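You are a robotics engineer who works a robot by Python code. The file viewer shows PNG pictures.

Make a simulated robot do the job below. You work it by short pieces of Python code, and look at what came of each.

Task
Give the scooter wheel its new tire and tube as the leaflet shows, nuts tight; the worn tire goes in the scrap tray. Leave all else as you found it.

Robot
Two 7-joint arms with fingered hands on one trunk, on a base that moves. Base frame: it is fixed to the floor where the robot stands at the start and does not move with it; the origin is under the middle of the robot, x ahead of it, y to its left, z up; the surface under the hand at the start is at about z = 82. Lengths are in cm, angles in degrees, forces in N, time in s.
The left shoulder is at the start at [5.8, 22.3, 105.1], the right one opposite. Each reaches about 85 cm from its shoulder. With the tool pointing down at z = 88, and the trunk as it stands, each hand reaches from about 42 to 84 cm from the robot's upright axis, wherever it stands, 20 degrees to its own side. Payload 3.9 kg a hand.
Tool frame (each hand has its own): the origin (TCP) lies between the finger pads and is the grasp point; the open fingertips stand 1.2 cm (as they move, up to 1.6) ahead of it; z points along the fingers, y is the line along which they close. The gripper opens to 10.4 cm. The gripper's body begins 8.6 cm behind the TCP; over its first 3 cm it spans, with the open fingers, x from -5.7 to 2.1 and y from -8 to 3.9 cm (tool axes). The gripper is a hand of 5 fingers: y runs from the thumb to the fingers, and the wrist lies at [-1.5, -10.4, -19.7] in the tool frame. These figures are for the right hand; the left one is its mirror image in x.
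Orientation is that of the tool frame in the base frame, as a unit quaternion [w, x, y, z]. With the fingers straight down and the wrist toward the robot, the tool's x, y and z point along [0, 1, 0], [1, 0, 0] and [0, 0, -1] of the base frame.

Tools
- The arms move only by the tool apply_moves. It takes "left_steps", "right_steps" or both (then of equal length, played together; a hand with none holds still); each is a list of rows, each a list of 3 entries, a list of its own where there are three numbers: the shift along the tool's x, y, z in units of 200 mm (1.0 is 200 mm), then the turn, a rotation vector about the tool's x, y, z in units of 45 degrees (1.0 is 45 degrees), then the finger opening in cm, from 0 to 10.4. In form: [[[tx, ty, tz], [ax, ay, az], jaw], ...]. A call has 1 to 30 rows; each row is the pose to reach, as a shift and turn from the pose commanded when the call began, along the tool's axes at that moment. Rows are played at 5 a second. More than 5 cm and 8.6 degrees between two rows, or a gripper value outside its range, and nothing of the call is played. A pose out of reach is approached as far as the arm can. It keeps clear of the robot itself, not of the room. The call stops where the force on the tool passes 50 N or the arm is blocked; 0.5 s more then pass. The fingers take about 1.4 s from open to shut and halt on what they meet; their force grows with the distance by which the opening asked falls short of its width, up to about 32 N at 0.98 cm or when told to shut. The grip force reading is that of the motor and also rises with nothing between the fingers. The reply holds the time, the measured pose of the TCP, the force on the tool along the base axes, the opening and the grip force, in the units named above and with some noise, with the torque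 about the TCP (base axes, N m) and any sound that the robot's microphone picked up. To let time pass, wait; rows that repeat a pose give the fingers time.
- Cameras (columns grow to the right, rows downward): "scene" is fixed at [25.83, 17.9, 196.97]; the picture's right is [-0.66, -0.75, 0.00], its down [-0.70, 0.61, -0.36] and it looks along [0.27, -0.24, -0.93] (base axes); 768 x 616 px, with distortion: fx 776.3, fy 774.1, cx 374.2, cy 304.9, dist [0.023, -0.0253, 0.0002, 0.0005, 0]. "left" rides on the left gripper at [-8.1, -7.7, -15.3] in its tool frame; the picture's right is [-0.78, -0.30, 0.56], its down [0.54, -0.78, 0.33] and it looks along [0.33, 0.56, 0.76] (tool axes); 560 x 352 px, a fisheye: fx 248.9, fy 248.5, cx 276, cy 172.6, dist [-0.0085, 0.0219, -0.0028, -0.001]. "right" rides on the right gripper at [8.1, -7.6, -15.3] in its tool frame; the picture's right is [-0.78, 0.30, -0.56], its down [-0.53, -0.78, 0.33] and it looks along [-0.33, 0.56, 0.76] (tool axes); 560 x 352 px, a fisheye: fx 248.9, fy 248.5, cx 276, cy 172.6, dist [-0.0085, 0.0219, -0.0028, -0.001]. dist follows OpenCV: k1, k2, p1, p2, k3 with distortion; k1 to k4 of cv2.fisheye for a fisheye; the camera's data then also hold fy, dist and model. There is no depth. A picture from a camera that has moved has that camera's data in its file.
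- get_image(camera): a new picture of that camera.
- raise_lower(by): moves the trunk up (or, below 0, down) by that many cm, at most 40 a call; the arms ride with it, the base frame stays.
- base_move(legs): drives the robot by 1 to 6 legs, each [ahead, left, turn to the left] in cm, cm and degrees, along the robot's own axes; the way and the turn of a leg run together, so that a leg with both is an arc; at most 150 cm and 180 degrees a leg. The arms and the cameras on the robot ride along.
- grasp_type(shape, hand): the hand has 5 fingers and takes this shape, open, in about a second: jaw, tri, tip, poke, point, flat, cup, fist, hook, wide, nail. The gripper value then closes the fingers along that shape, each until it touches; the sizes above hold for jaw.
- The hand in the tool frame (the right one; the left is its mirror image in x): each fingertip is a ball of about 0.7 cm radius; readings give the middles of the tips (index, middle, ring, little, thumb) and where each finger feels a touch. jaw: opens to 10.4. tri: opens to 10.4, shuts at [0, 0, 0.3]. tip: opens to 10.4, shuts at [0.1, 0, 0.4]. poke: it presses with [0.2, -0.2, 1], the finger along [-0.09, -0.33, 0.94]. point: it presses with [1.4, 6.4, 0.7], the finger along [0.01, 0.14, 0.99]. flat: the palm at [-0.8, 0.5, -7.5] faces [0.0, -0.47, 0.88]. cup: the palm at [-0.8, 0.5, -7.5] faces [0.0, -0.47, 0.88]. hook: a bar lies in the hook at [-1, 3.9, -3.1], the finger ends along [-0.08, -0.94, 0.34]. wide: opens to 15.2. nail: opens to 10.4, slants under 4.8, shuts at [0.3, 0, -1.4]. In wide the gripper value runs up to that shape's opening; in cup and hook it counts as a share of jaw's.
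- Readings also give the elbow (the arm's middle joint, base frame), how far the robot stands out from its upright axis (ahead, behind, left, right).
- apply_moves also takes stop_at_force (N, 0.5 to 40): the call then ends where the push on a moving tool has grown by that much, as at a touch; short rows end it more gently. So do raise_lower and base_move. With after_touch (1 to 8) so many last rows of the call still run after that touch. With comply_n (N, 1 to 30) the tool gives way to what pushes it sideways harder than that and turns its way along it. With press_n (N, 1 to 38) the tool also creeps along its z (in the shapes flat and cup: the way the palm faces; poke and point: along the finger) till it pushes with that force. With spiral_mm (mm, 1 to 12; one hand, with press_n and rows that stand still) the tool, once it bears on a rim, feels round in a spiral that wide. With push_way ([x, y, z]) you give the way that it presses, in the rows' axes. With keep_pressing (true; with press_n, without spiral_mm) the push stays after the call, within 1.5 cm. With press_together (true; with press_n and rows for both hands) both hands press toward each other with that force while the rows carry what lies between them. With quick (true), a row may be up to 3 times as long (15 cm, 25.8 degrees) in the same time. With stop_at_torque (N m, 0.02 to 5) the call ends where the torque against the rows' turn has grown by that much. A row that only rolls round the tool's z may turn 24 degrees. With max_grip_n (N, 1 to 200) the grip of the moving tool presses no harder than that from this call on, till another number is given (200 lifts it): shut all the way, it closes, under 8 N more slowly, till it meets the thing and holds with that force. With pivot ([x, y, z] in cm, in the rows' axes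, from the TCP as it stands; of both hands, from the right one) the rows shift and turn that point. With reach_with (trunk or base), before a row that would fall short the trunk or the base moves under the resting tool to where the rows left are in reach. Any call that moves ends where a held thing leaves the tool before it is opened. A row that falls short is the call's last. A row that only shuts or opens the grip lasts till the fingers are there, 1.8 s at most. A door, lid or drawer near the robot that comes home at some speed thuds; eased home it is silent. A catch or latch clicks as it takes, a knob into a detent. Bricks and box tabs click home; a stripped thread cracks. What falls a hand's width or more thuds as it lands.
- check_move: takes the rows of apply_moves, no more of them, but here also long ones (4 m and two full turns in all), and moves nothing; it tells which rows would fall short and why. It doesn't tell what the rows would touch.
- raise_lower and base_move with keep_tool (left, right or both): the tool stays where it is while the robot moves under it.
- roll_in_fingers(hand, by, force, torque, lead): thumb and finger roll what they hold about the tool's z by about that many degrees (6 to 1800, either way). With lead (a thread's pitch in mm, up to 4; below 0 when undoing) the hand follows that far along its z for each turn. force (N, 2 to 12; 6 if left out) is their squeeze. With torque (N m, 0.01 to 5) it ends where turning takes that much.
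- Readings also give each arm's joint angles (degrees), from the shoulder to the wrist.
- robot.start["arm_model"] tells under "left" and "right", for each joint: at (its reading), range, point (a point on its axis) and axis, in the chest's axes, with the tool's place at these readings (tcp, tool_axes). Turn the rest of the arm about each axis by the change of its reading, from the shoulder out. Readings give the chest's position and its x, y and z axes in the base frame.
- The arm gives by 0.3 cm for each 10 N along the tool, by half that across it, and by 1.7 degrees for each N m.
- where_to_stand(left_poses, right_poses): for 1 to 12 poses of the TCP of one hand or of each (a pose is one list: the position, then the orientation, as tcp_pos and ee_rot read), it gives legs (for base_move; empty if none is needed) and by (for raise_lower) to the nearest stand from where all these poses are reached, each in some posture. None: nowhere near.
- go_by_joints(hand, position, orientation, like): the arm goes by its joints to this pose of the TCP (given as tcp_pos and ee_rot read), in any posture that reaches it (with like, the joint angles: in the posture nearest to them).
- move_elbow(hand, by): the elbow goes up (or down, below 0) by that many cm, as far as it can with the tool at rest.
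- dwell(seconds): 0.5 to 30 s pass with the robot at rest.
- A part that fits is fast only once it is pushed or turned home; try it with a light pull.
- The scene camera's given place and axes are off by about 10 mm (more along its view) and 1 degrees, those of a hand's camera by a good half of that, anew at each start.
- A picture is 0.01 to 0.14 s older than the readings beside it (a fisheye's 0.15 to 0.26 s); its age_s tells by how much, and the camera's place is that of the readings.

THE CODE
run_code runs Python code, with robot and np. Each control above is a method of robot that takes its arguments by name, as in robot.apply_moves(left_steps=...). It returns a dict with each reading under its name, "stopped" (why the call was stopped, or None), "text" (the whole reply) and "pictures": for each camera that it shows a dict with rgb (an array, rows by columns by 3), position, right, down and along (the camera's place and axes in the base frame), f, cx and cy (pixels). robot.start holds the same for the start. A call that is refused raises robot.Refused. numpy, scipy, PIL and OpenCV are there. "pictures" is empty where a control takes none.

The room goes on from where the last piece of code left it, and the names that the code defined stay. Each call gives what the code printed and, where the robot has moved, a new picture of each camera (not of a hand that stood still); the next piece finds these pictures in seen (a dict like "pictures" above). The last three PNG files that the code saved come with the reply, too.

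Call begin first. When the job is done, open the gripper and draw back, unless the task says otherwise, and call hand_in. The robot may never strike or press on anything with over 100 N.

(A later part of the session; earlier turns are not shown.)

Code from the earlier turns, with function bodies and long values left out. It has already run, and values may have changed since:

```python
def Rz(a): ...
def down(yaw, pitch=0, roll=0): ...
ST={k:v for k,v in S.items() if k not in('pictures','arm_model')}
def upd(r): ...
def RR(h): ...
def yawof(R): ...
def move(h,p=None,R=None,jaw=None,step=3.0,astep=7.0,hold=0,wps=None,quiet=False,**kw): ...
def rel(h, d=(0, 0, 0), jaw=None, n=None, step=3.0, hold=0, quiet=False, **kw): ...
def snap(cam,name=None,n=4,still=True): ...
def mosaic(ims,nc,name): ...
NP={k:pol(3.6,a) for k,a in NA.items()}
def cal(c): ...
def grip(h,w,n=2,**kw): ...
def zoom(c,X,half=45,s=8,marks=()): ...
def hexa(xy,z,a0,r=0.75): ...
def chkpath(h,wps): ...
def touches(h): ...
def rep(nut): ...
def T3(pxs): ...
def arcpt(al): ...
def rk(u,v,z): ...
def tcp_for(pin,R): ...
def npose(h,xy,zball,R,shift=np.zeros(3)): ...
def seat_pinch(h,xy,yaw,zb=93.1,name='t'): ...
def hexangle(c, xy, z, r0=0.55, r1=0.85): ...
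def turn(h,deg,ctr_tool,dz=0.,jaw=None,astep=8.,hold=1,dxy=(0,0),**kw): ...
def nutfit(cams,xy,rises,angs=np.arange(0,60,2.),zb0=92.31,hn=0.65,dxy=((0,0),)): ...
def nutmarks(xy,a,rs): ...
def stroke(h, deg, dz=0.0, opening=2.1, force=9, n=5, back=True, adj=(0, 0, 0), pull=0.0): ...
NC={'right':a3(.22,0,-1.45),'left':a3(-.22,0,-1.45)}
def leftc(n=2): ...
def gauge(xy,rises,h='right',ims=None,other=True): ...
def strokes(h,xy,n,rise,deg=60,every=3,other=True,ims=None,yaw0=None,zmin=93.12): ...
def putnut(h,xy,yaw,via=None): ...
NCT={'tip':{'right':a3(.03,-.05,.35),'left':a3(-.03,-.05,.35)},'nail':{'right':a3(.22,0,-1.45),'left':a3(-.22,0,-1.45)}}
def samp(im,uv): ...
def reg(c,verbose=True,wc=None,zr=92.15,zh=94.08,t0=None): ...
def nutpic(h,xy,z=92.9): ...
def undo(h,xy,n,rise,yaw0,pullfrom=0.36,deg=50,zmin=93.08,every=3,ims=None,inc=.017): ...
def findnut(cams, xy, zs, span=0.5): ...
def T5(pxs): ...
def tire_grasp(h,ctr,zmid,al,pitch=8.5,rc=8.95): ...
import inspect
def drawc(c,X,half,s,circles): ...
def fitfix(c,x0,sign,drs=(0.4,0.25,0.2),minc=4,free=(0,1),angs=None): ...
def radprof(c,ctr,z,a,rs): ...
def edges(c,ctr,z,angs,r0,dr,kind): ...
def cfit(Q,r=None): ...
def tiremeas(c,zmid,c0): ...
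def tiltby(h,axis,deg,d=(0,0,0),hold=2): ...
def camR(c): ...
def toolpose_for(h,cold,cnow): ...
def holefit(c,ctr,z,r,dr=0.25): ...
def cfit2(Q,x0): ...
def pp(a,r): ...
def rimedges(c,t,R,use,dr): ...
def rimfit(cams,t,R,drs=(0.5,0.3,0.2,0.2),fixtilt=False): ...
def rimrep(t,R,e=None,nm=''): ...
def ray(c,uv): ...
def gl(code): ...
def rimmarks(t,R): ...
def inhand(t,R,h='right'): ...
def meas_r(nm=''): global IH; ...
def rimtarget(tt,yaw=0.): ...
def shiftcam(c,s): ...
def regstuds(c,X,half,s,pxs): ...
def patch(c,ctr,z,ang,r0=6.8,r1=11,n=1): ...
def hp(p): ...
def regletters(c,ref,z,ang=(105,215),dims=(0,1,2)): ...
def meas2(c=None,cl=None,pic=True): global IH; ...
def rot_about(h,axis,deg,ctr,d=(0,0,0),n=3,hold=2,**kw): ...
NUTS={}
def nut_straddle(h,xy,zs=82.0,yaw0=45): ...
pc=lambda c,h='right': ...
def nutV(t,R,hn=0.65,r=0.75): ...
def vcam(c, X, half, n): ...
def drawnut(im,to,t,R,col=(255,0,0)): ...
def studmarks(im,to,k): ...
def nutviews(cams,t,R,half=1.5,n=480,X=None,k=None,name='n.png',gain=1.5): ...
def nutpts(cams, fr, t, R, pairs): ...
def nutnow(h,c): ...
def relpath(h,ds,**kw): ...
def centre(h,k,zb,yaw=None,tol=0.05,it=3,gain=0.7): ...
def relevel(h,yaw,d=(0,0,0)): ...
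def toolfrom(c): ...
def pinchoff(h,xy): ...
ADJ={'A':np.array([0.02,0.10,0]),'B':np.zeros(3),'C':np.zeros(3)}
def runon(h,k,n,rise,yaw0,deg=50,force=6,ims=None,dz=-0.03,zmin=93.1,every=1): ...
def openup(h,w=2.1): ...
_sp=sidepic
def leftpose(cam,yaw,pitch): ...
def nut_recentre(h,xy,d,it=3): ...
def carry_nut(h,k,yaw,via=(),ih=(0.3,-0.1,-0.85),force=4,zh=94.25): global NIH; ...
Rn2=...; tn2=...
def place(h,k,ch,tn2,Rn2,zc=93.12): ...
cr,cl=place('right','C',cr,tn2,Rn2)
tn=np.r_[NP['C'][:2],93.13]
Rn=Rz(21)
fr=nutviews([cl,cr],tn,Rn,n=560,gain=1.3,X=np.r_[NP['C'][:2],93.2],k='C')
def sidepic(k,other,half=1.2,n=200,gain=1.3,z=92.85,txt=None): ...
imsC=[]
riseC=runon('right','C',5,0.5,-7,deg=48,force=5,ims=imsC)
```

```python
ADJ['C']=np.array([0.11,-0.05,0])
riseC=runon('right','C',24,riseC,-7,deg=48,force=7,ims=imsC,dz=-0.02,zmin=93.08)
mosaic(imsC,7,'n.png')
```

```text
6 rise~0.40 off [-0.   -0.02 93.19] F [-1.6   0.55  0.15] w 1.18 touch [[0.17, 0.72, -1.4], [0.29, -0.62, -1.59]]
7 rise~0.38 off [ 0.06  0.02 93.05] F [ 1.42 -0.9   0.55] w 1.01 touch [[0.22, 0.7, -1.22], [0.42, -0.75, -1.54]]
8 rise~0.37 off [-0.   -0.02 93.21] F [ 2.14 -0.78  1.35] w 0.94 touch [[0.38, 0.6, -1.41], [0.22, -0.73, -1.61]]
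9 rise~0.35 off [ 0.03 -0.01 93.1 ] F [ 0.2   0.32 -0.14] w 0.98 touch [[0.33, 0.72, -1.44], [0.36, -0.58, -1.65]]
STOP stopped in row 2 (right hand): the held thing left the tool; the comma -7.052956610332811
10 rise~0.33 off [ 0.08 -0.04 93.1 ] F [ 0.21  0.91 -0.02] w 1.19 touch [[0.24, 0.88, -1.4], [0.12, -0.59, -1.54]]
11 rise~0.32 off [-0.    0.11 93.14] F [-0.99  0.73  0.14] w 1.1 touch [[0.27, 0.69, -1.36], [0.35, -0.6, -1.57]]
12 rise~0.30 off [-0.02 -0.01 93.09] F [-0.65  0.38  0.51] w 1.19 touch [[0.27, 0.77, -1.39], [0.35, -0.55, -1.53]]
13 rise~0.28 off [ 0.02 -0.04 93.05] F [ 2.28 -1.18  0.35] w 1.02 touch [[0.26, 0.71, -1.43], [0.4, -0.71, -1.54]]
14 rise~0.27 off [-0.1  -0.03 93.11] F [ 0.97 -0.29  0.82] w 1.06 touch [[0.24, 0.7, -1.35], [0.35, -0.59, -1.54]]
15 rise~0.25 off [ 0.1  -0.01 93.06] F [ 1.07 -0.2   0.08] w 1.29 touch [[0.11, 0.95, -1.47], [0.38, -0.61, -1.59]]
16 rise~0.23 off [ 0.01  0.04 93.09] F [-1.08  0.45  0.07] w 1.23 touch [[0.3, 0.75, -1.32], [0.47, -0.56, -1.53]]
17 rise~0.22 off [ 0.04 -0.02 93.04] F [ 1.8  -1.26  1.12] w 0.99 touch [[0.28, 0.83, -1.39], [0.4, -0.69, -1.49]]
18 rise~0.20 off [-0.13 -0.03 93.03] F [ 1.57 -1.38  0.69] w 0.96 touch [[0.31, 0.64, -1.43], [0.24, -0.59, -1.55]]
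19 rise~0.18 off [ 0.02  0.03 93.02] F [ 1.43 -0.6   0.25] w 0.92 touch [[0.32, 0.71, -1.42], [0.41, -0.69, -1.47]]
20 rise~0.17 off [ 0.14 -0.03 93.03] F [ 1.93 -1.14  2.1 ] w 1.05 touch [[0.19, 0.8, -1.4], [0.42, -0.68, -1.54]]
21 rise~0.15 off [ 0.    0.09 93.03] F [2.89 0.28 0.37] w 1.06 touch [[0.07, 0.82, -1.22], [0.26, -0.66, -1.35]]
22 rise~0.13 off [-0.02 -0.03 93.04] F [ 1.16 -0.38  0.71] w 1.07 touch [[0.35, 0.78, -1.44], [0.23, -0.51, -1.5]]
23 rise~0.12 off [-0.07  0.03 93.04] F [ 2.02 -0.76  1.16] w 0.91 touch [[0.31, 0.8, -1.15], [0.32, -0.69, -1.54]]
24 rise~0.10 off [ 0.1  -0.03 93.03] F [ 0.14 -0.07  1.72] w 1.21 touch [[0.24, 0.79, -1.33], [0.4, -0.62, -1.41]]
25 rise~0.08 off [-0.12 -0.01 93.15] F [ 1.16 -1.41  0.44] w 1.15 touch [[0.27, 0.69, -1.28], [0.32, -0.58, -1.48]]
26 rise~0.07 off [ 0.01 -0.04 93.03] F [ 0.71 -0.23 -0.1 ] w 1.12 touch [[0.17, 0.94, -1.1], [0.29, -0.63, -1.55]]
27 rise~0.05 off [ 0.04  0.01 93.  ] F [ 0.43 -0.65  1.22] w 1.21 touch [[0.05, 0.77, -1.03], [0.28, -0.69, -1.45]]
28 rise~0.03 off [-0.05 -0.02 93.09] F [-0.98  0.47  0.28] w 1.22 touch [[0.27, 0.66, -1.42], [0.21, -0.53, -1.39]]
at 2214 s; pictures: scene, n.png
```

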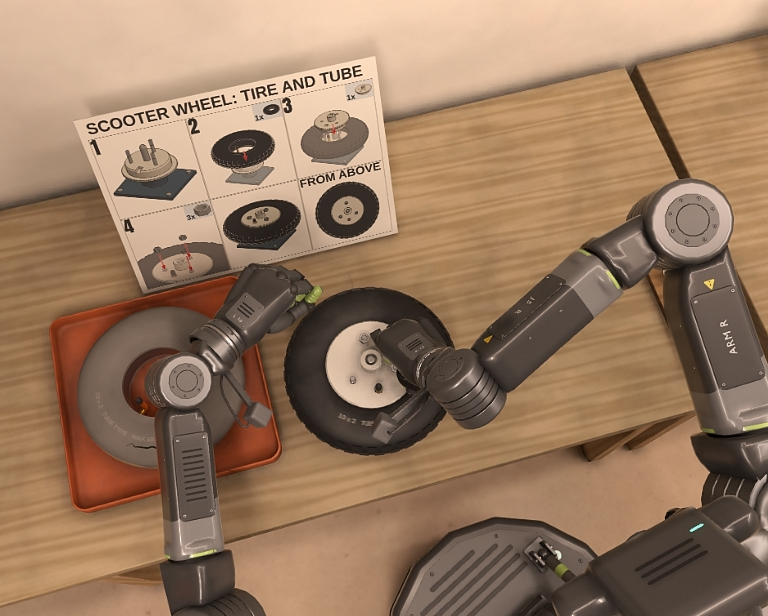

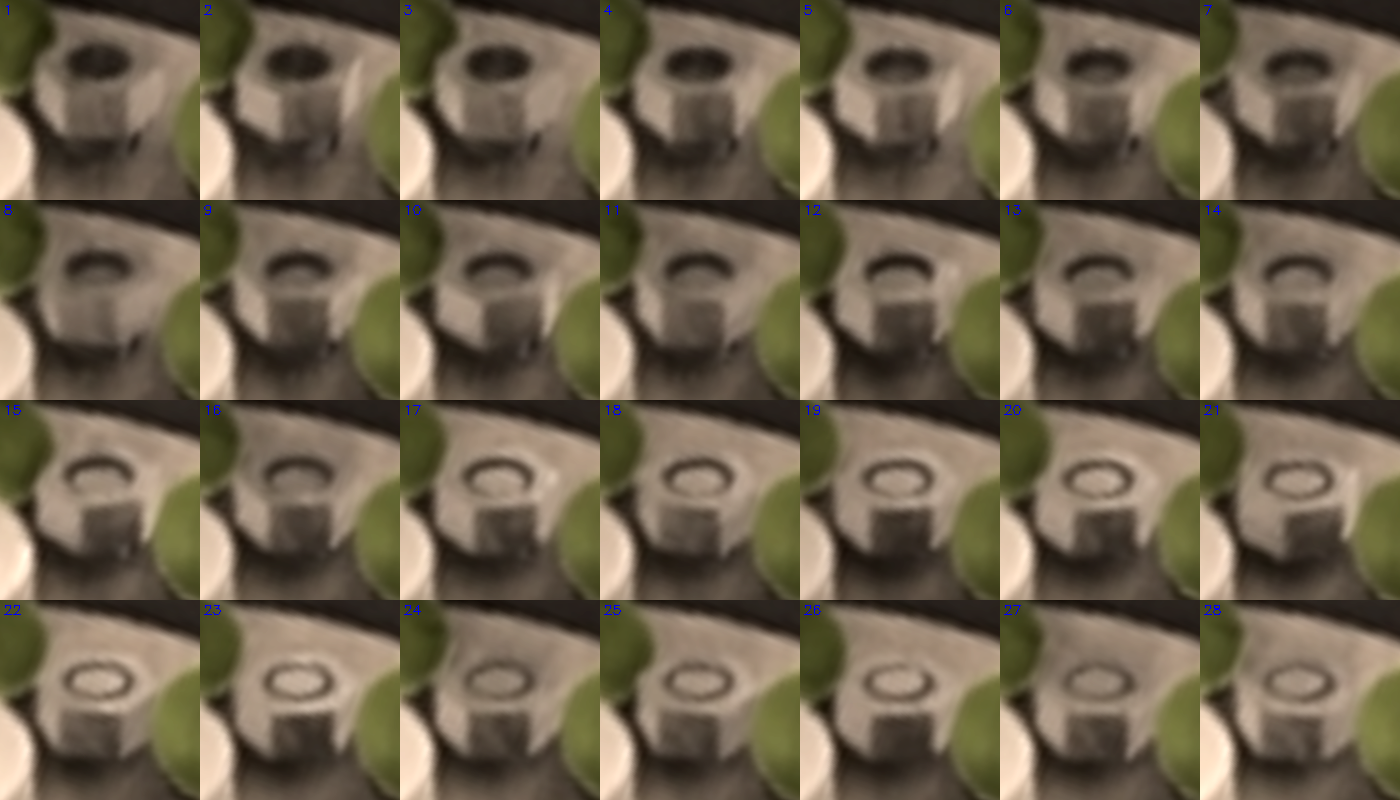

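```python
riseC=runon('right','C',12,0.12,-7,deg=48,force=8,ims=imsC,dz=-0.012,zmin=93.05)
mosaic(imsC[26:],7,'n.png')
```

```text
29 rise~0.10 off [-0.04 -0.05 93.05] F [ 0.21 -0.27  0.38] w 1.11 touch [[0.12, 0.84, -1.25], [0.41, -0.57, -1.39]]
30 rise~0.09 off [ 0.03 -0.05 93.05] F [ 0.96 -0.58  0.41] w 0.97 touch [[0.07, 0.83, -1.04], [0.36, -0.75, -1.3]]
31 rise~0.07 off [-0.01 -0.07 93.06] F [-0.9   0.47  0.56] w 1.15 touch [[0.18, 0.72, -1.23], [0.28, -0.58, -1.41]]
32 rise~0.05 off [ 0.02  0.05 93.14] F [-0.78 -0.61  0.57] w 1.14 touch [[0.17, 0.97, -1.0], [0.33, -0.58, -1.42]]
33 rise~0.04 off [-0.03 -0.06 93.03] F [-0.59  0.01  1.17] w 1.27 touch [[0.19, 0.77, -1.3], [0.27, -0.56, -1.42]]
34 rise~0.02 off [ 0.02  0.08 93.02] F [-0.96  0.24  0.69] w 1.03 touch [[0.12, 0.73, -1.19], [0.06, -0.51, -1.24]]
35 rise~0.00 off [-0.08  0.03 93.02] F [-2.16  0.37  2.43] w 1.11 touch [[0.08, 0.76, -0.88], [0.44, -0.6, -1.18]]
36 rise~-0.01 off [ 0.04 -0.12 93.  ] F [ 1.57 -0.94  0.53] w 1.07 touch [[0.18, 0.76, -1.01], [0.28, -0.68, -1.18]]
37 rise~-0.03 off [ 0.08  0.06 93.03] F [-0.54 -0.11  0.64] w 1.1 touch [[0.12, 0.68, -0.97], [0.39, -0.57, -1.19]]
38 rise~-0.05 off [ 0.   -0.02 93.06] F [ 0.26 -0.61  0.57] w 1.14 touch [[0.05, 0.71, -0.94], [0.08, -0.52, -0.95]]
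39 rise~-0.06 off [-0.    0.01 93.09] F [ 1.52 -1.29  0.52] w 1.03 touch [[0.13, 0.75, -1.0], [0.31, -0.51, -1.22]]
40 rise~-0.08 off [-0.02  0.01 93.16] F [ 0.59 -1.55  2.62] w 1.11 touch [[0.21, 0.83, -0.93], [0.47, -0.57, -1.23]]
at 2291 s; pictures: scene, n.png
```

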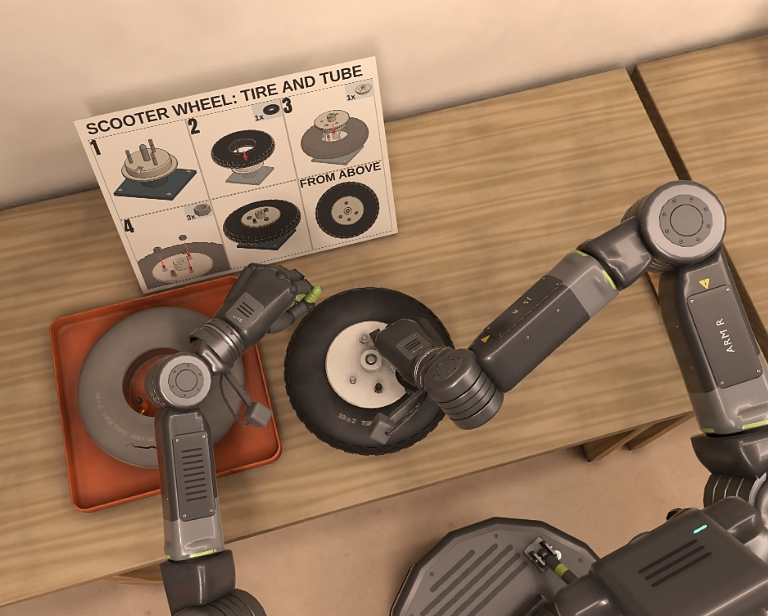

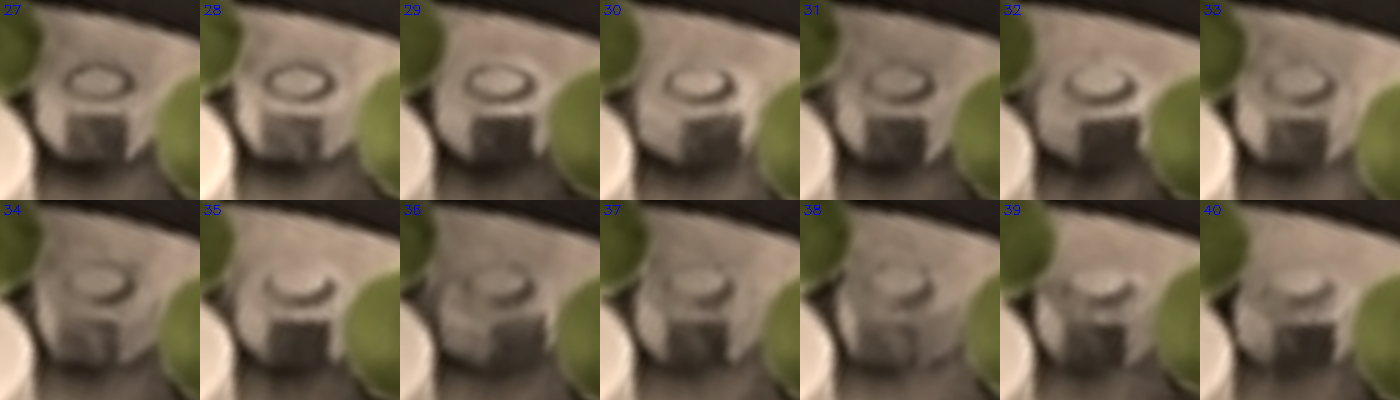

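```python
riseC=runon('right','C',6,0.05,-7,deg=48,force=8,ims=imsC,dz=-0.01,zmin=93.03)
mosaic(imsC[39:],7,'n.png')
```

```text
41 rise~0.03 off [-0.02 -0.01 93.01] F [-1.22  0.12  1.36] w 1.16 touch [[0.17, 0.61, -1.08], [0.13, -0.55, -1.15]]
42 rise~0.02 off [-0.01 -0.04 93.08] F [-0.54 -0.07  1.6 ] w 1.21 touch [[0.16, 0.86, -1.24], [0.41, -0.64, -1.28]]
43 rise~0.00 off [-0.02  0.   93.03] F [-0.71 -0.57  0.99] w 1.17 touch [[0.37, 0.81, -1.19], [0.16, -0.53, -1.23]]
44 rise~-0.02 off [ 0.01 -0.   93.02] F [-1.38 -0.08  0.58] w 1.19 touch [[0.24, 0.8, -0.96], [0.22, -0.72, -1.16]]
45 rise~-0.03 off [-0.03 -0.01 93.03] F [-2.14 -0.5   3.16] w 1.2 touch [[0.18, 0.8, -0.99], [0.37, -0.61, -1.0]]
46 rise~-0.05 off [ 0.   -0.11 93.08] F [ 0.9  -0.88  3.02] w 1.08 touch [[0.05, 0.88, -0.8], [0.45, -0.73, -0.93]]
at 2329 s; pictures: scene, n.png
```

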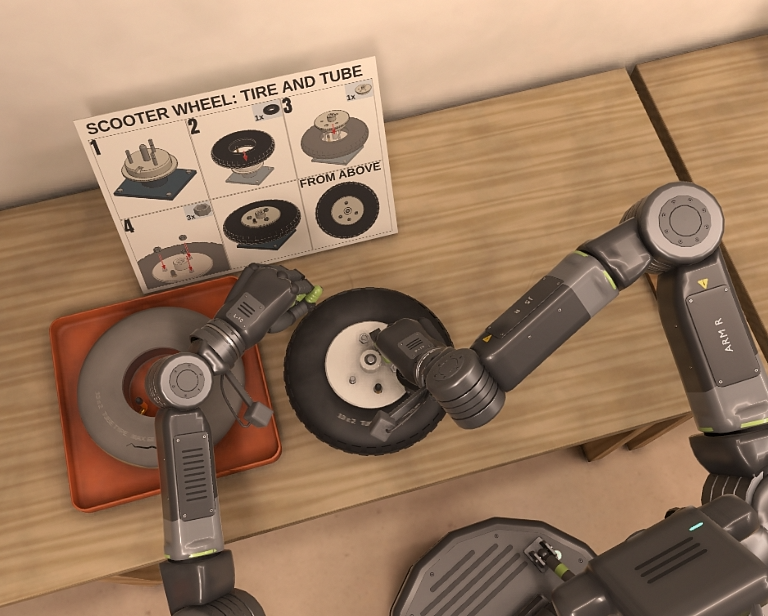

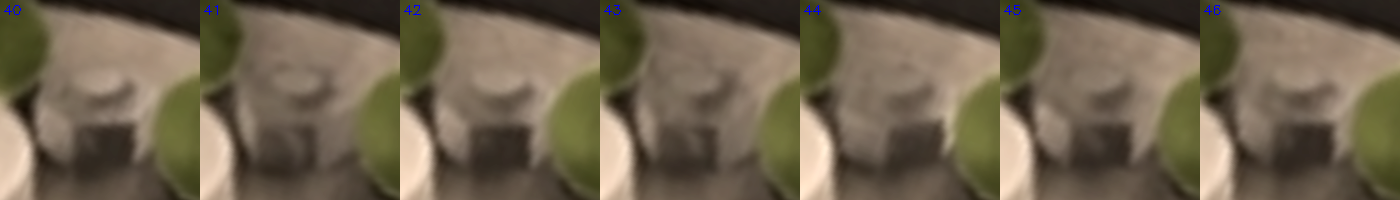

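```python
ph=[]
def phased(h,k,yaw0,deg,force,ph,zb=93.03):
    other='left' if h=='right' else 'right'
    off=pinchoff(h,NP[k][:2]); d=np.r_[-off[:2],zb-off[2]]
    if np.linalg.norm(d)>.06: rel(h,d*.7,hold=1,quiet=True)
    def pic(t): upd(robot.dwell(seconds=0.5)); ph.append(sidepic(k,other,txt=t))
    pic('open'); grip(h,0,3,max_grip_n=force); pic('shut')
    for i in range(3):
        turn(h,-deg/3,NC[h],dxy=ADJ[k][:2]/3,hold=1); pic('t%d'%i); print(ST[h+'_mean force'],ST[h+'_wrist_torque'],ST[h+'_gripper_width'])
    openup(h); pic('rel'); relevel(h,yaw0,-ADJ[k]); pic('back')
for i in range(3): phased('right','C',-7,48,8,ph)
mosaic(ph,7,'n.png')
```

```text
[3.21, 0.4, 2.16] [0.0, 0.05, 0.03] 1.13
[2.3, -1.52, 1.58] [-0.01, 0.03, 0.02] 1.06
[2.57, -2.88, 2.21] [0.01, -0.01, 0.04] 1.06
[4.07, 0.72, 3.1] [0.0, -0.02, 0.02] 1.17
[1.9, -1.94, 2.16] [0.0, 0.0, -0.05] 0.97
[2.37, -2.25, 2.73] [0.0, 0.0, 0.09] 0.93
[1.71, -0.54, 0.38] [0.01, 0.04, 0.0] 1.32
[0.77, -0.75, 2.66] [0.04, 0.02, -0.04] 1.15
[1.74, -0.95, 2.49] [0.05, -0.01, 0.03] 1.16
at 2364 s; pictures: scene, n.png
```

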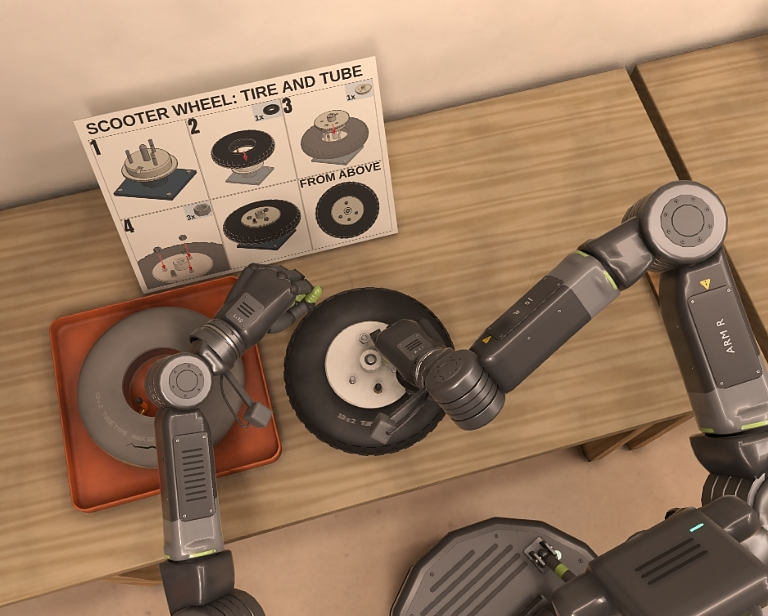

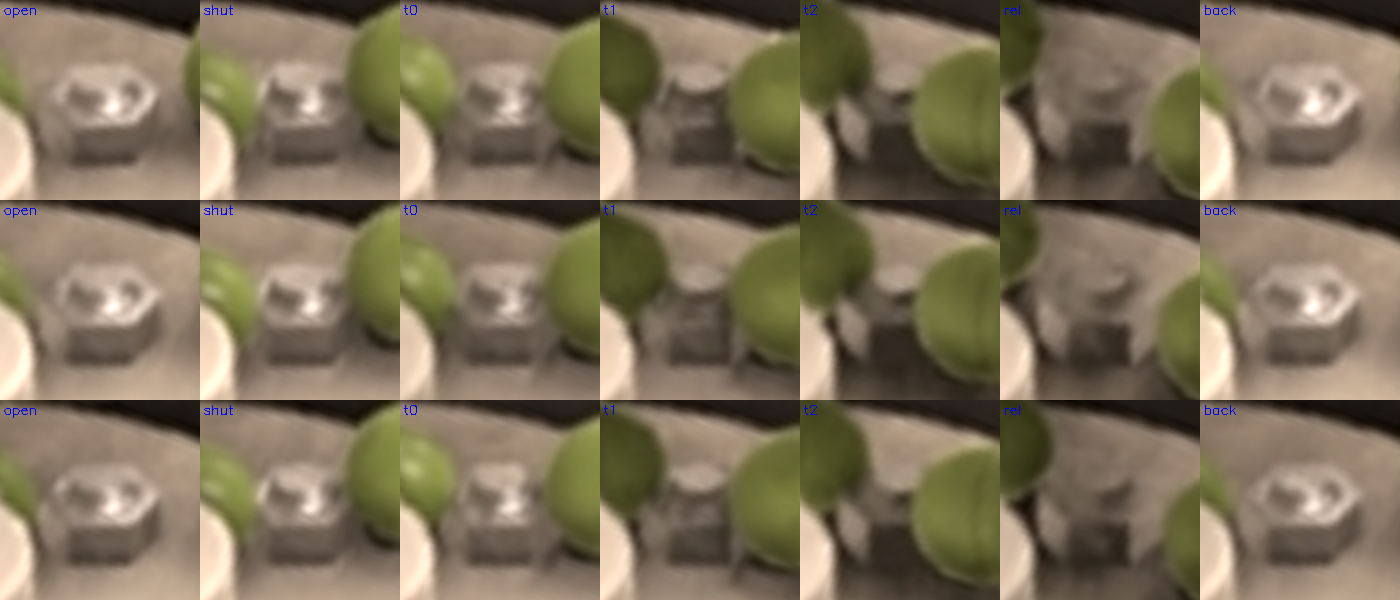

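```python
rel('right',(0,0,5.5),step=1.2,stop_at_force=4)
r=move('left',np.array([62,12,103.]),down(-50,20),step=2.5,astep=6)
upd(robot.grasp_type(shape='nail',hand='left')); grip('left',2.5,3)
r=move('right',np.array([54,-16,101.]),down(20,15),step=2.5,astep=6)
upd(robot.grasp_type(shape='fist',hand='right'))
def rightpose(cam,yaw,pitch):
    R=down(yaw,pitch); return np.array(cam,float)-R@np.array([8.1,-7.6,-15.3]),R
pv,Rv=rightpose((42.2,-14.5,104),40,42); print(pv,chkpath('right',[(pv,Rv)]))
r=move('right',pv,Rv,step=1.5,astep=5,stop_at_force=5,hold=3); print(ST['right_joint angles'],ST['right_elbow'])
cr=reg(cal(snap('right'))); print(cr['position'])
mosaic([studmarks(*vcam(cr,np.r_[NP['B'][:2],93],5,600)[:2],'B'),studmarks(*vcam(cr,np.r_[NP['B'][:2],93],1.5,600)[:2],'B')],2,'n.png')
```

```text
right p [46.55 -5.08 97.1 ] yaw -7.0 z [ 0. -0. -1.] F [-0.1 -0.9 -0.4] T [ 0.    0.02 -0.02] w 2.14 gf 0.1 stop: None
left p [ 61.99  12.   102.9 ] yaw -49.8 z [ 0.22 -0.26 -0.94] F [ 0.7 -0.1 -0.9] T [0.01 0.   0.03] w 0.0 gf 0.1 stop: None
right p [ 54.07 -15.95 100.92] yaw 20.2 z [ 0.25  0.09 -0.97] F [ 1.4 -0.2 -0.2] T [-0.01 -0.03 -0.03] w 2.14 gf 0.0 stop: None
[ 59.58 -10.49  97.72] (3, 'every row is in reach\nright fingertips at the last pose, as now bent (base frame): [[56.1, -12.7, 101.3], [57.2, -13.9, 101.0], [57.7, -15.4, 101.1], [58.3, -16.5, 101.6], [58.5, -8.8, 100.7]]')
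right p [ 59.52 -10.47  97.86] yaw 39.7 z [ 0.51  0.44 -0.74] F [ 0.2  0.5 -0.1] T [0.01 0.03 0.  ] w 9.59 gf 0.1 stop: None
[96.0, 56.0, -91.8, 109.8, 30.1, -15.9, 60.0] [25.01, -48.56, 107.24]
reg right [0.02 0.17 0.06] 36 91
[ 41.68 -15.11 103.92]
at 2381 s; pictures: scene, right, left, n.png
```

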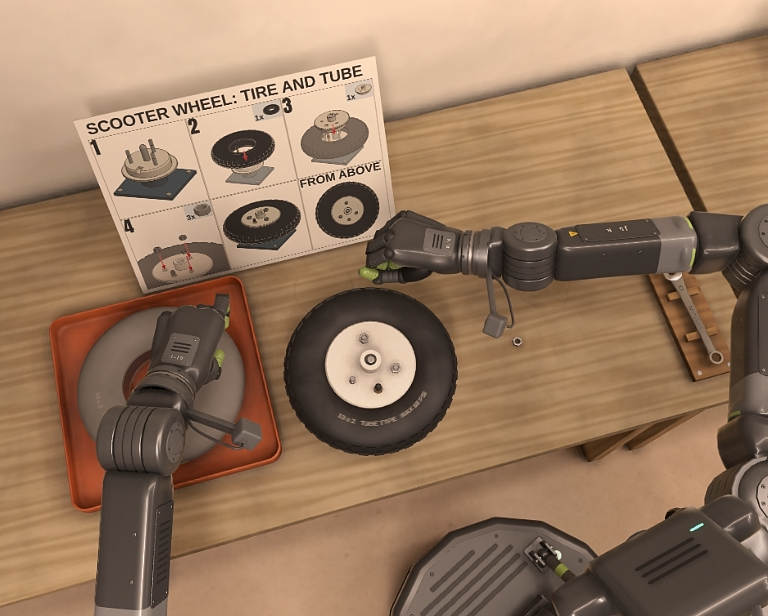

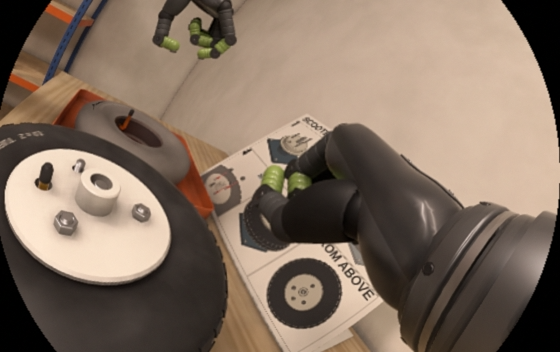

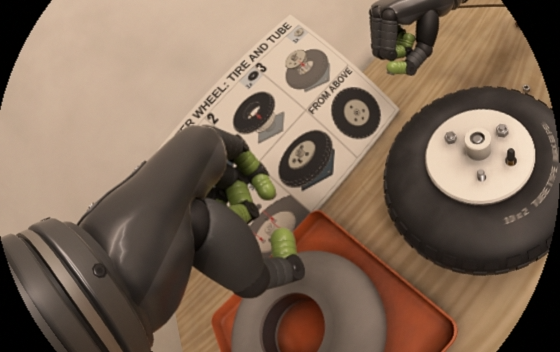

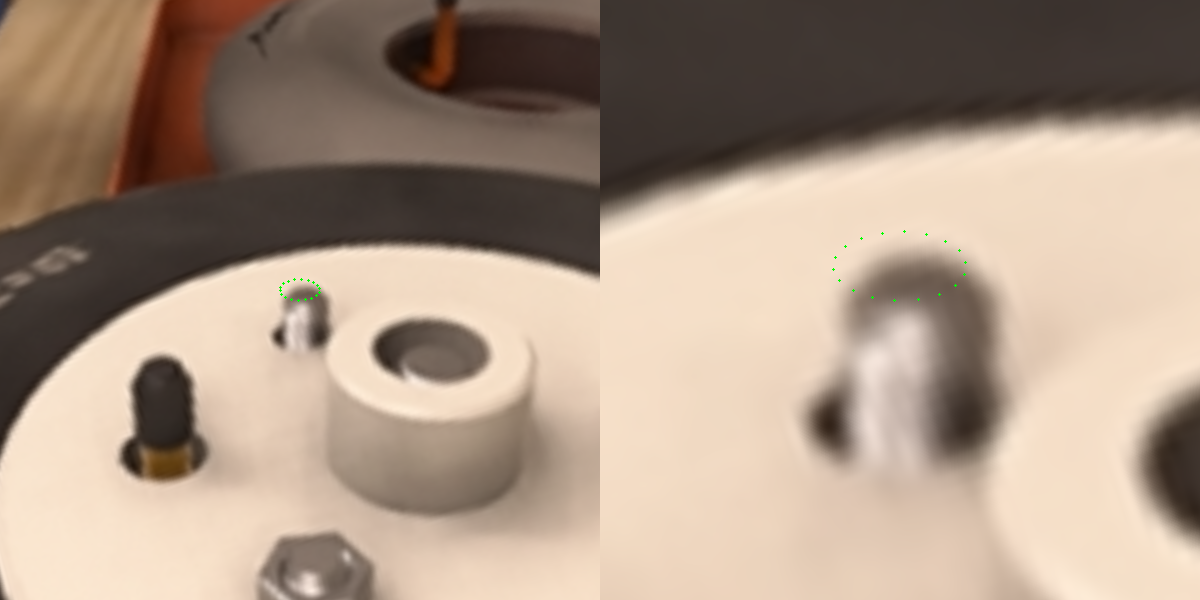

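```python
NP['B']=np.array([49.42,0.75])
PW=pv+np.array([-2,-25,2.5])
r=move('right',PW,Rv,step=3); assert not r['stopped']
NC['left']=np.array([-.27,-.02,-1.45]); xyB=NUTS['B'][0][:2]; R=down(-56)
wps=[(np.array([52,2,100.]),down(-50)),(npose('left',xyB,99,R),R),(npose('left',xyB,87,R),R)]
print(chkpath('left',wps+[(npose('left',xyB,82.8,R),R)]))
r=move('left',wps=wps,step=2.5,hold=3)
assert not r['stopped']
c,xx,a2,d=nut_straddle('left',xyB,yaw0=-56)
upd(robot.dwell(seconds=0.5)); c=cal(snap('left',n=3)); p,R=toolfrom(c); pcn=p+R@NC['left']; xx,a2=findnut([c],xx[:2],pcn[2]-0.8); d=xx[:2]-pcn[:2]; dt=R.T@np.r_[d,0]; print(dt)
if abs(dt[0])>0.07 or abs(dt[1])>0.2: c,xx,a2,d=nut_recentre('left',xx[:2],d)
mosaic([zoom(c,xx[:3],30,10,marks=[(hexa(xx[:2],xx[2],a2),(255,0,0))])],1,'n.png')
```

```text
right p [ 57.46 -35.48 100.17] yaw 40.1 z [ 0.51  0.43 -0.75] F [ 0.3 -0.2  0.1] T [0.01 0.   0.02] w 9.59 gf 0.0 stop: None
(9, 'every row is in reach\nleft fingertips at the last pose, as now bent (base frame): [[40.9, -25.8, 82.5], [40.5, -23.2, 85.9], [41.7, -22.0, 86.8], [42.5, -21.3, 87.4], [38.6, -22.5, 82.7]]')
left p [ 40.03 -24.01  85.61] yaw -56.3 z [ 0.01  0.   -1.  ] F [ 1.1 -0.7  0.2] T [ 0.02 -0.01  0.  ] w 2.47 gf 0.0 stop: None
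nut [ 39.93 -24.45  82.65   0.41] 32.0 28.0 yaw -58.0
nut [ 39.93 -24.48  82.65   0.41] 32.0 d [-0.08 -0.12]
left p [ 39.99 -24.48  81.33] yaw -57.7 z [-0. -0. -1.] F [ 0.4 -0.6  2.1] T [-0.03  0.01 -0.01] w 2.53 gf 0.1 stop: None
left_touch: [[-0.67, 1.51, -0.7], -, -, -, -]
pinch [ 39.75 -24.6   82.78] nut [ 39.92 -24.67  82.63   0.41] 32.0 d tool [0.11 0.15 0.  ]
[ 0.1   0.02 -0.  ]
left p [ 40.2  -24.37  81.25] yaw -57.7 z [-0. -0. -1.] F [ 1.  -1.   3.9] T [-0.04  0.02  0.02] w 2.55 gf 0.0 stop: None
left_touch: [[-0.61, 1.62, -0.75], -, -, -, -]
nut [ 39.88 -24.63  82.68   0.42] 36.0 d tool [-0.   -0.01 -0.  ]
at 2397 s; pictures: scene, right, left, n.png
```

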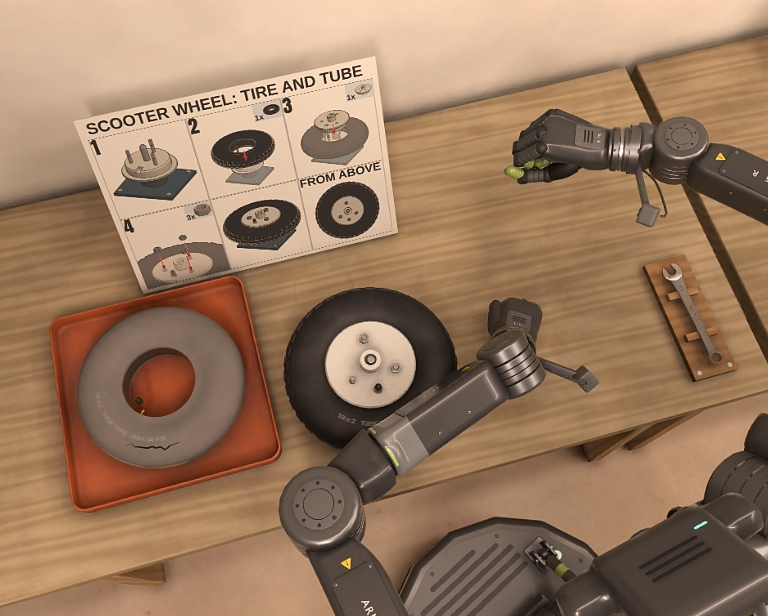

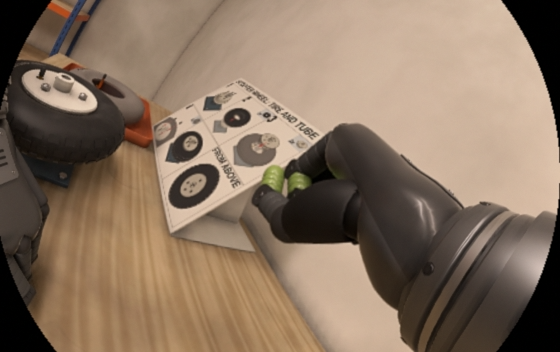

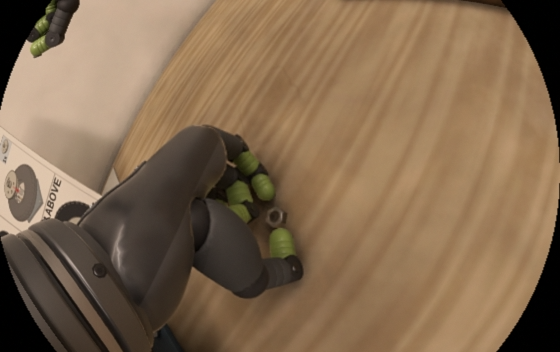

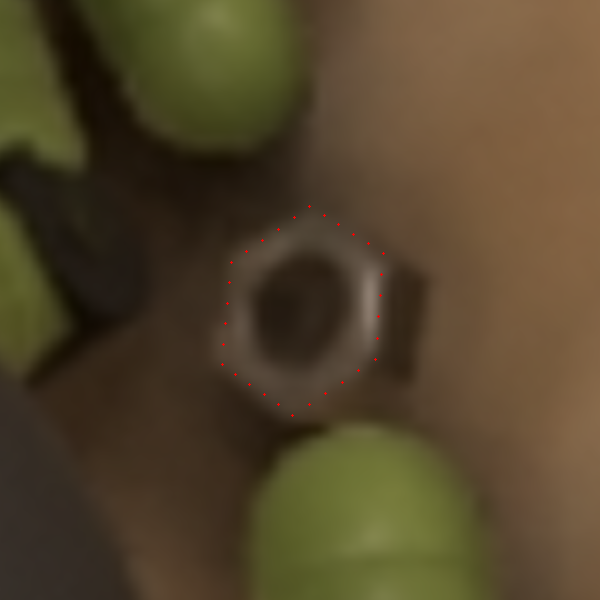

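```python
src=inspect.getsource(carry_nut).replace("zh=94.25):","zh=94.25,mid=None):").replace("    c=reg(cal(snap(h,n=1)),False); p,Rr_","    if mid: mid()\n    c=reg(cal(snap(h,n=1)),False); p,Rr_")
exec(src)
cl,cr,tn,Rn=carry_nut('left','B',-10,ih=(0.32,-0.22,-0.9),mid=lambda: move('right',pv,Rv,step=4.2,hold=1))
Rn=Rz(-10+30+4)
fr=nutviews([cr,cl],tn,Rn,n=560,gain=1.2,X=np.r_[NP['B'][:2],93.6],k='B')
```

```text
left p [ 40.19 -24.42  81.44] yaw -57.8 z [-0. -0. -1.] F [-0.2  1.2  2.5] T [-0.02 -0.03 -0.01] w 0.86 gf 4.4 stop: None
left_touch: [[-0.2, 0.66, -0.98], -, -, -, [-0.24, -0.83, -1.31]]
right p [ 60.   -10.94  98.02] yaw 40.3 z [ 0.51  0.43 -0.74] F [-0.8  0.4 -0.2] T [0.   0.02 0.02] w 9.59 gf 0.0 stop: None
to go [-0.15  0.06 -0.49]
left p [49.64  1.01 93.61] yaw -10.1 z [ 0.  0. -1.] F [ 0.2 -1.1  0. ] T [-0.02 -0.01  0.02] w 0.78 gf 3.4 stop: None
reg left [-0.12  0.02 -0.32] 36 75
reg right [0.   0.05 0.05] 36 77
[-0.07  0.09 94.36] [array([-0.21,  0.54, -0.96]), None, None, None, array([-0.36, -0.87, -1.28])] 7.099999999999909
at 2407 s; pictures: scene, right, left, n.png
```

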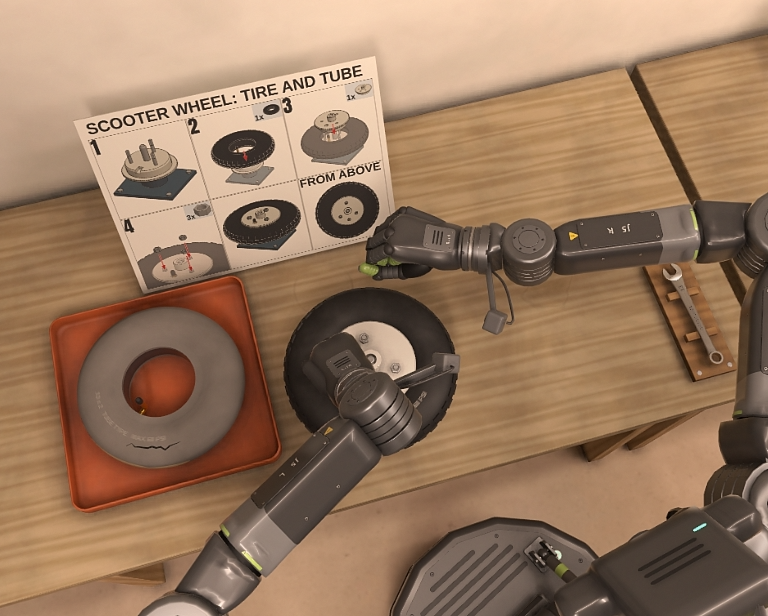

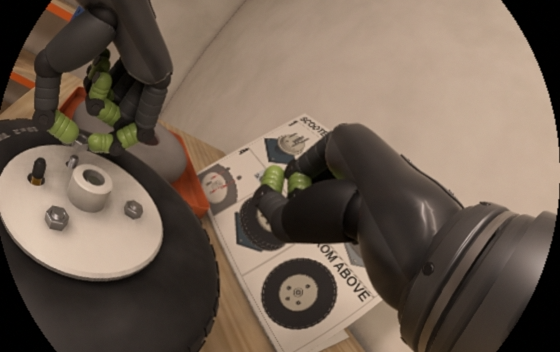

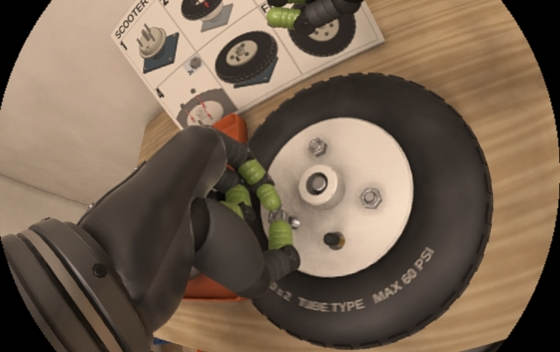

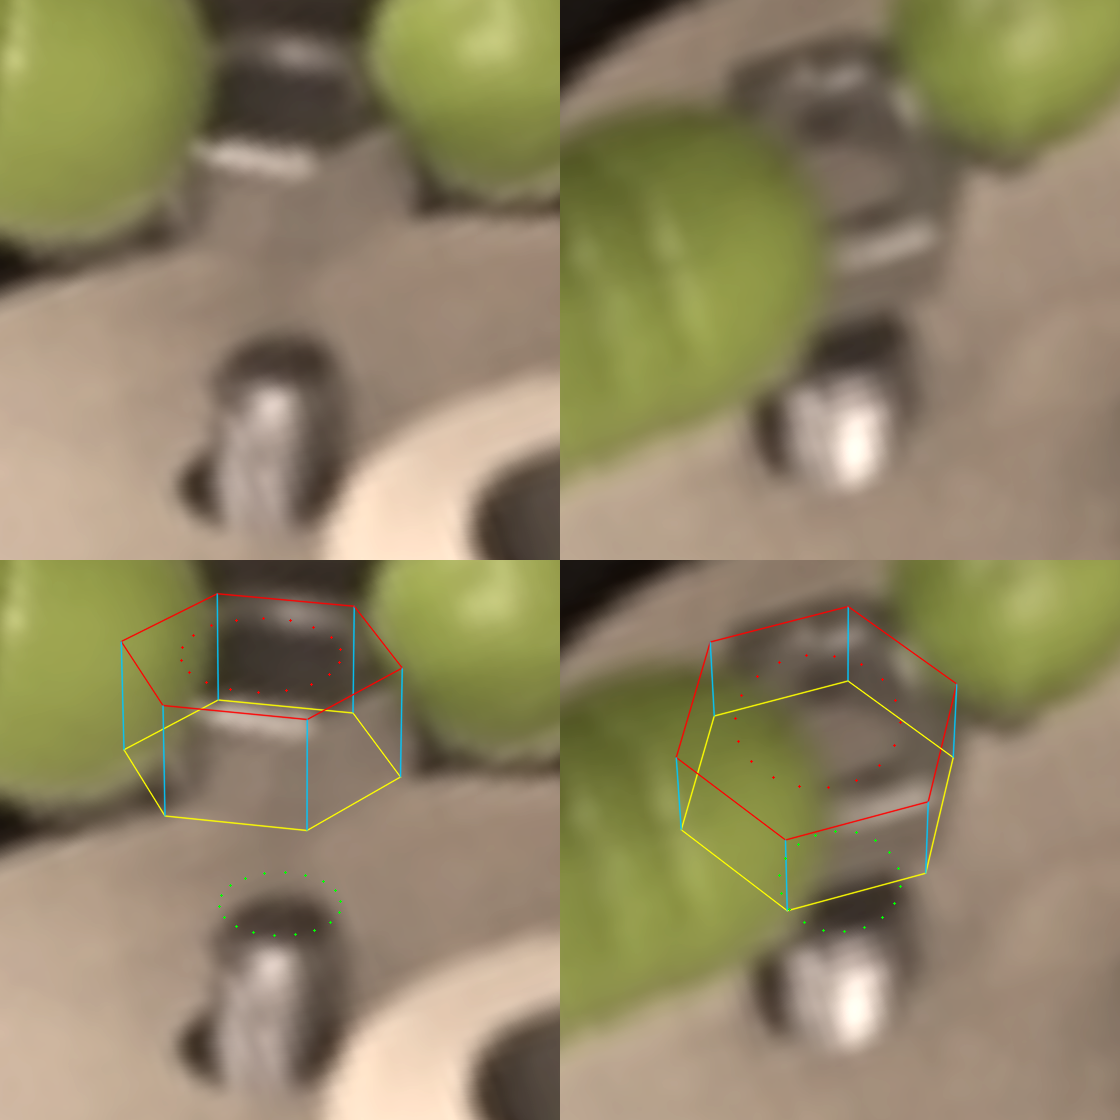

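```python
tn2,Rn2=nutpts([cr,cl],fr,tn,Rn,[(0,(307,159),(322,168)),(0,(163,146),(183,150)),(0,(402,107),(414,116)),(0,(400,217),(415,216)),(0,(165,256),(186,250)),(1,(151,82),(167,78)),(1,(288,46),(305,45)),(1,(396,124),(404,130)),(1,(368,241),(381,240)),(1,(366,313),(377,298))])
print('bottom centre',tn2-Rn2[:,2]*.325,NP['B'])
cl,cr=place('left','B',cl,tn2,Rn2,zc=93.14)
tn=np.r_[NP['B'][:2],93.1]; Rn=Rz(24)
fr=nutviews([cr,cl],tn,Rn,n=560,gain=1.3,X=np.r_[NP['B'][:2],93.2],k='B')
```

```text
t [49.43  0.81 94.35] tilt [-0.1  -2.02] corner 23.9665624786381 res [ 0.1 -0.1 -0.2 -0.1  0.3 -0.1 -0.1  0.2 -0.6  0.4 -0.3  0.1 -0.4  0.1 -0.5 -0.7  0.  -0.1  0.7  0.3]
bottom centre [49.43  0.83 94.03] [49.42  0.75]
left p [49.62  0.92 93.11] yaw -10.1 z [ 0.  0. -1.] F [ 0.   0.2 -0.6] T [-0.03  0.04  0.  ] w 0.78 gf 4.2 stop: None
left to go [ 0.03  0.09 -0.66]
left p [49.55  0.87 92.36] yaw -10.3 z [ 0.  0. -1.] F [ 2.9 -1.2  0.4] T [ 0.03 -0.02 -0.01] w 0.8 gf 3.3 stop: None
[1.56, -1.07, 0.92]
reg left [-0.02  0.07 -0.  ] 35 72
reg right [0.   0.03 0.06] 36 64
[array([-0.06,  0.55, -0.94]), None, None, None, array([-0.22, -0.75, -1.09])]
at 2409 s; pictures: scene, left, n.png
```

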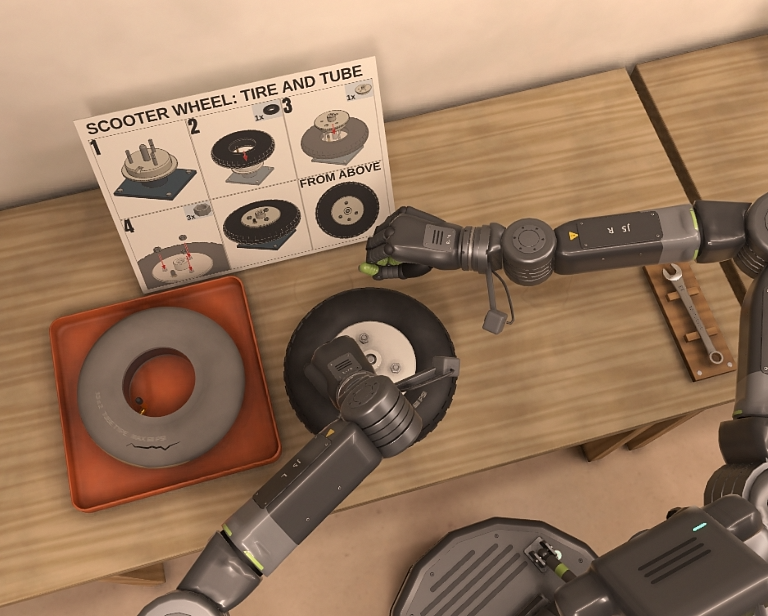

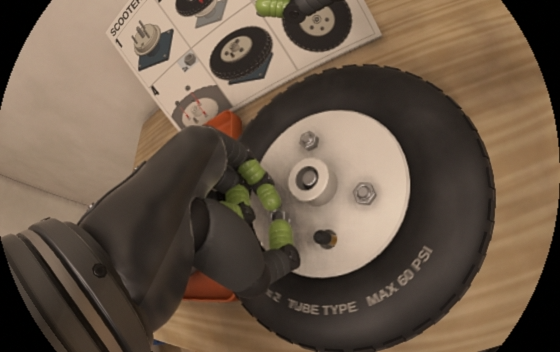

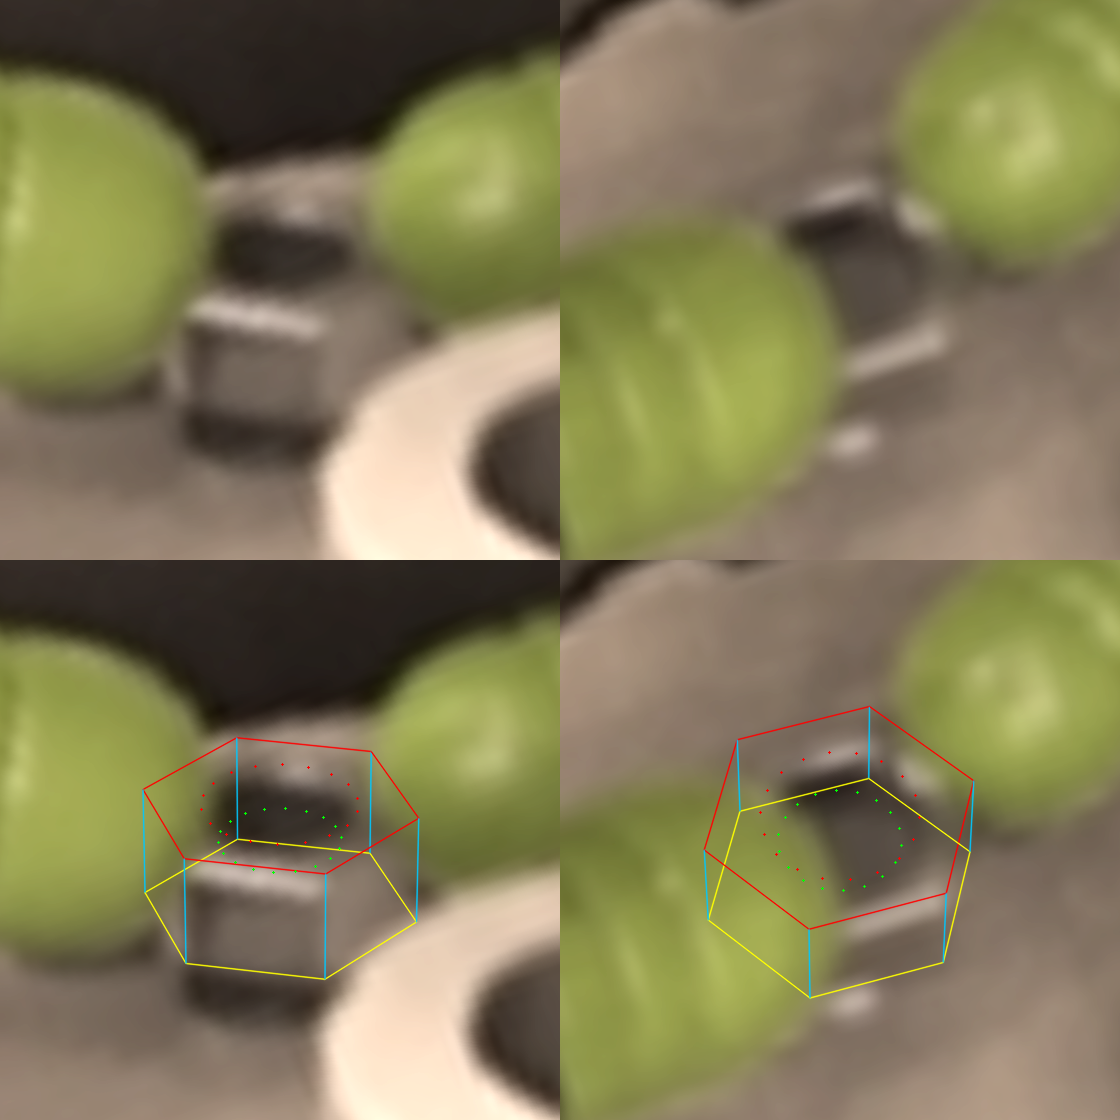

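```python
grip('left',2.1,4); NC['left']=NCT['nail']['left'].copy()
relevel('left',8); print(centre('left','B',93.25),yawof(RR('left')),touches('left'))
imsB=[]; riseB=runon('left','B',6,0.5,8,deg=48,force=5,ims=imsB)
mosaic(imsB,7,'n.png')
```

```text
[ 0.02  0.06 93.27] 8.113491910774538 [None, None, None, None, None]
1 rise~0.48 off [-0.03 -0.05 93.25] F [ 0.75 -1.25  0.25] w 1.02 touch [[-0.25, 0.59, -1.43], [-0.33, -0.66, -1.54]]
2 rise~0.47 off [-0.07  0.03 93.22] F [-0.57 -0.92 -0.1 ] w 0.88 touch [[-0.39, 0.61, -1.27], [-0.18, -0.75, -1.51]]
3 rise~0.45 off [ 0.11 -0.07 93.25] F [-0.51 -1.22  0.25] w 0.79 touch [[-0.28, 0.55, -1.28], [-0.37, -0.86, -1.49]]
4 rise~0.43 off [-0.06 -0.05 93.21] F [ 0.41 -0.44  0.22] w 0.86 touch [[-0.38, 0.57, -1.41], [-0.18, -0.7, -1.59]]
5 rise~0.42 off [-0.02  0.06 93.1 ] F [-2.43 -2.2  -0.14] w 0.83 touch [[-0.24, 0.55, -1.47], [-0.15, -0.84, -1.48]]
6 rise~0.40 off [-0.03 -0.09 93.18] F [ 0.53 -1.28  0.36] w 0.89 touch [[-0.21, 0.67, -1.29], [-0.31, -0.75, -1.45]]
at 2456 s; pictures: scene, left, n.png
```

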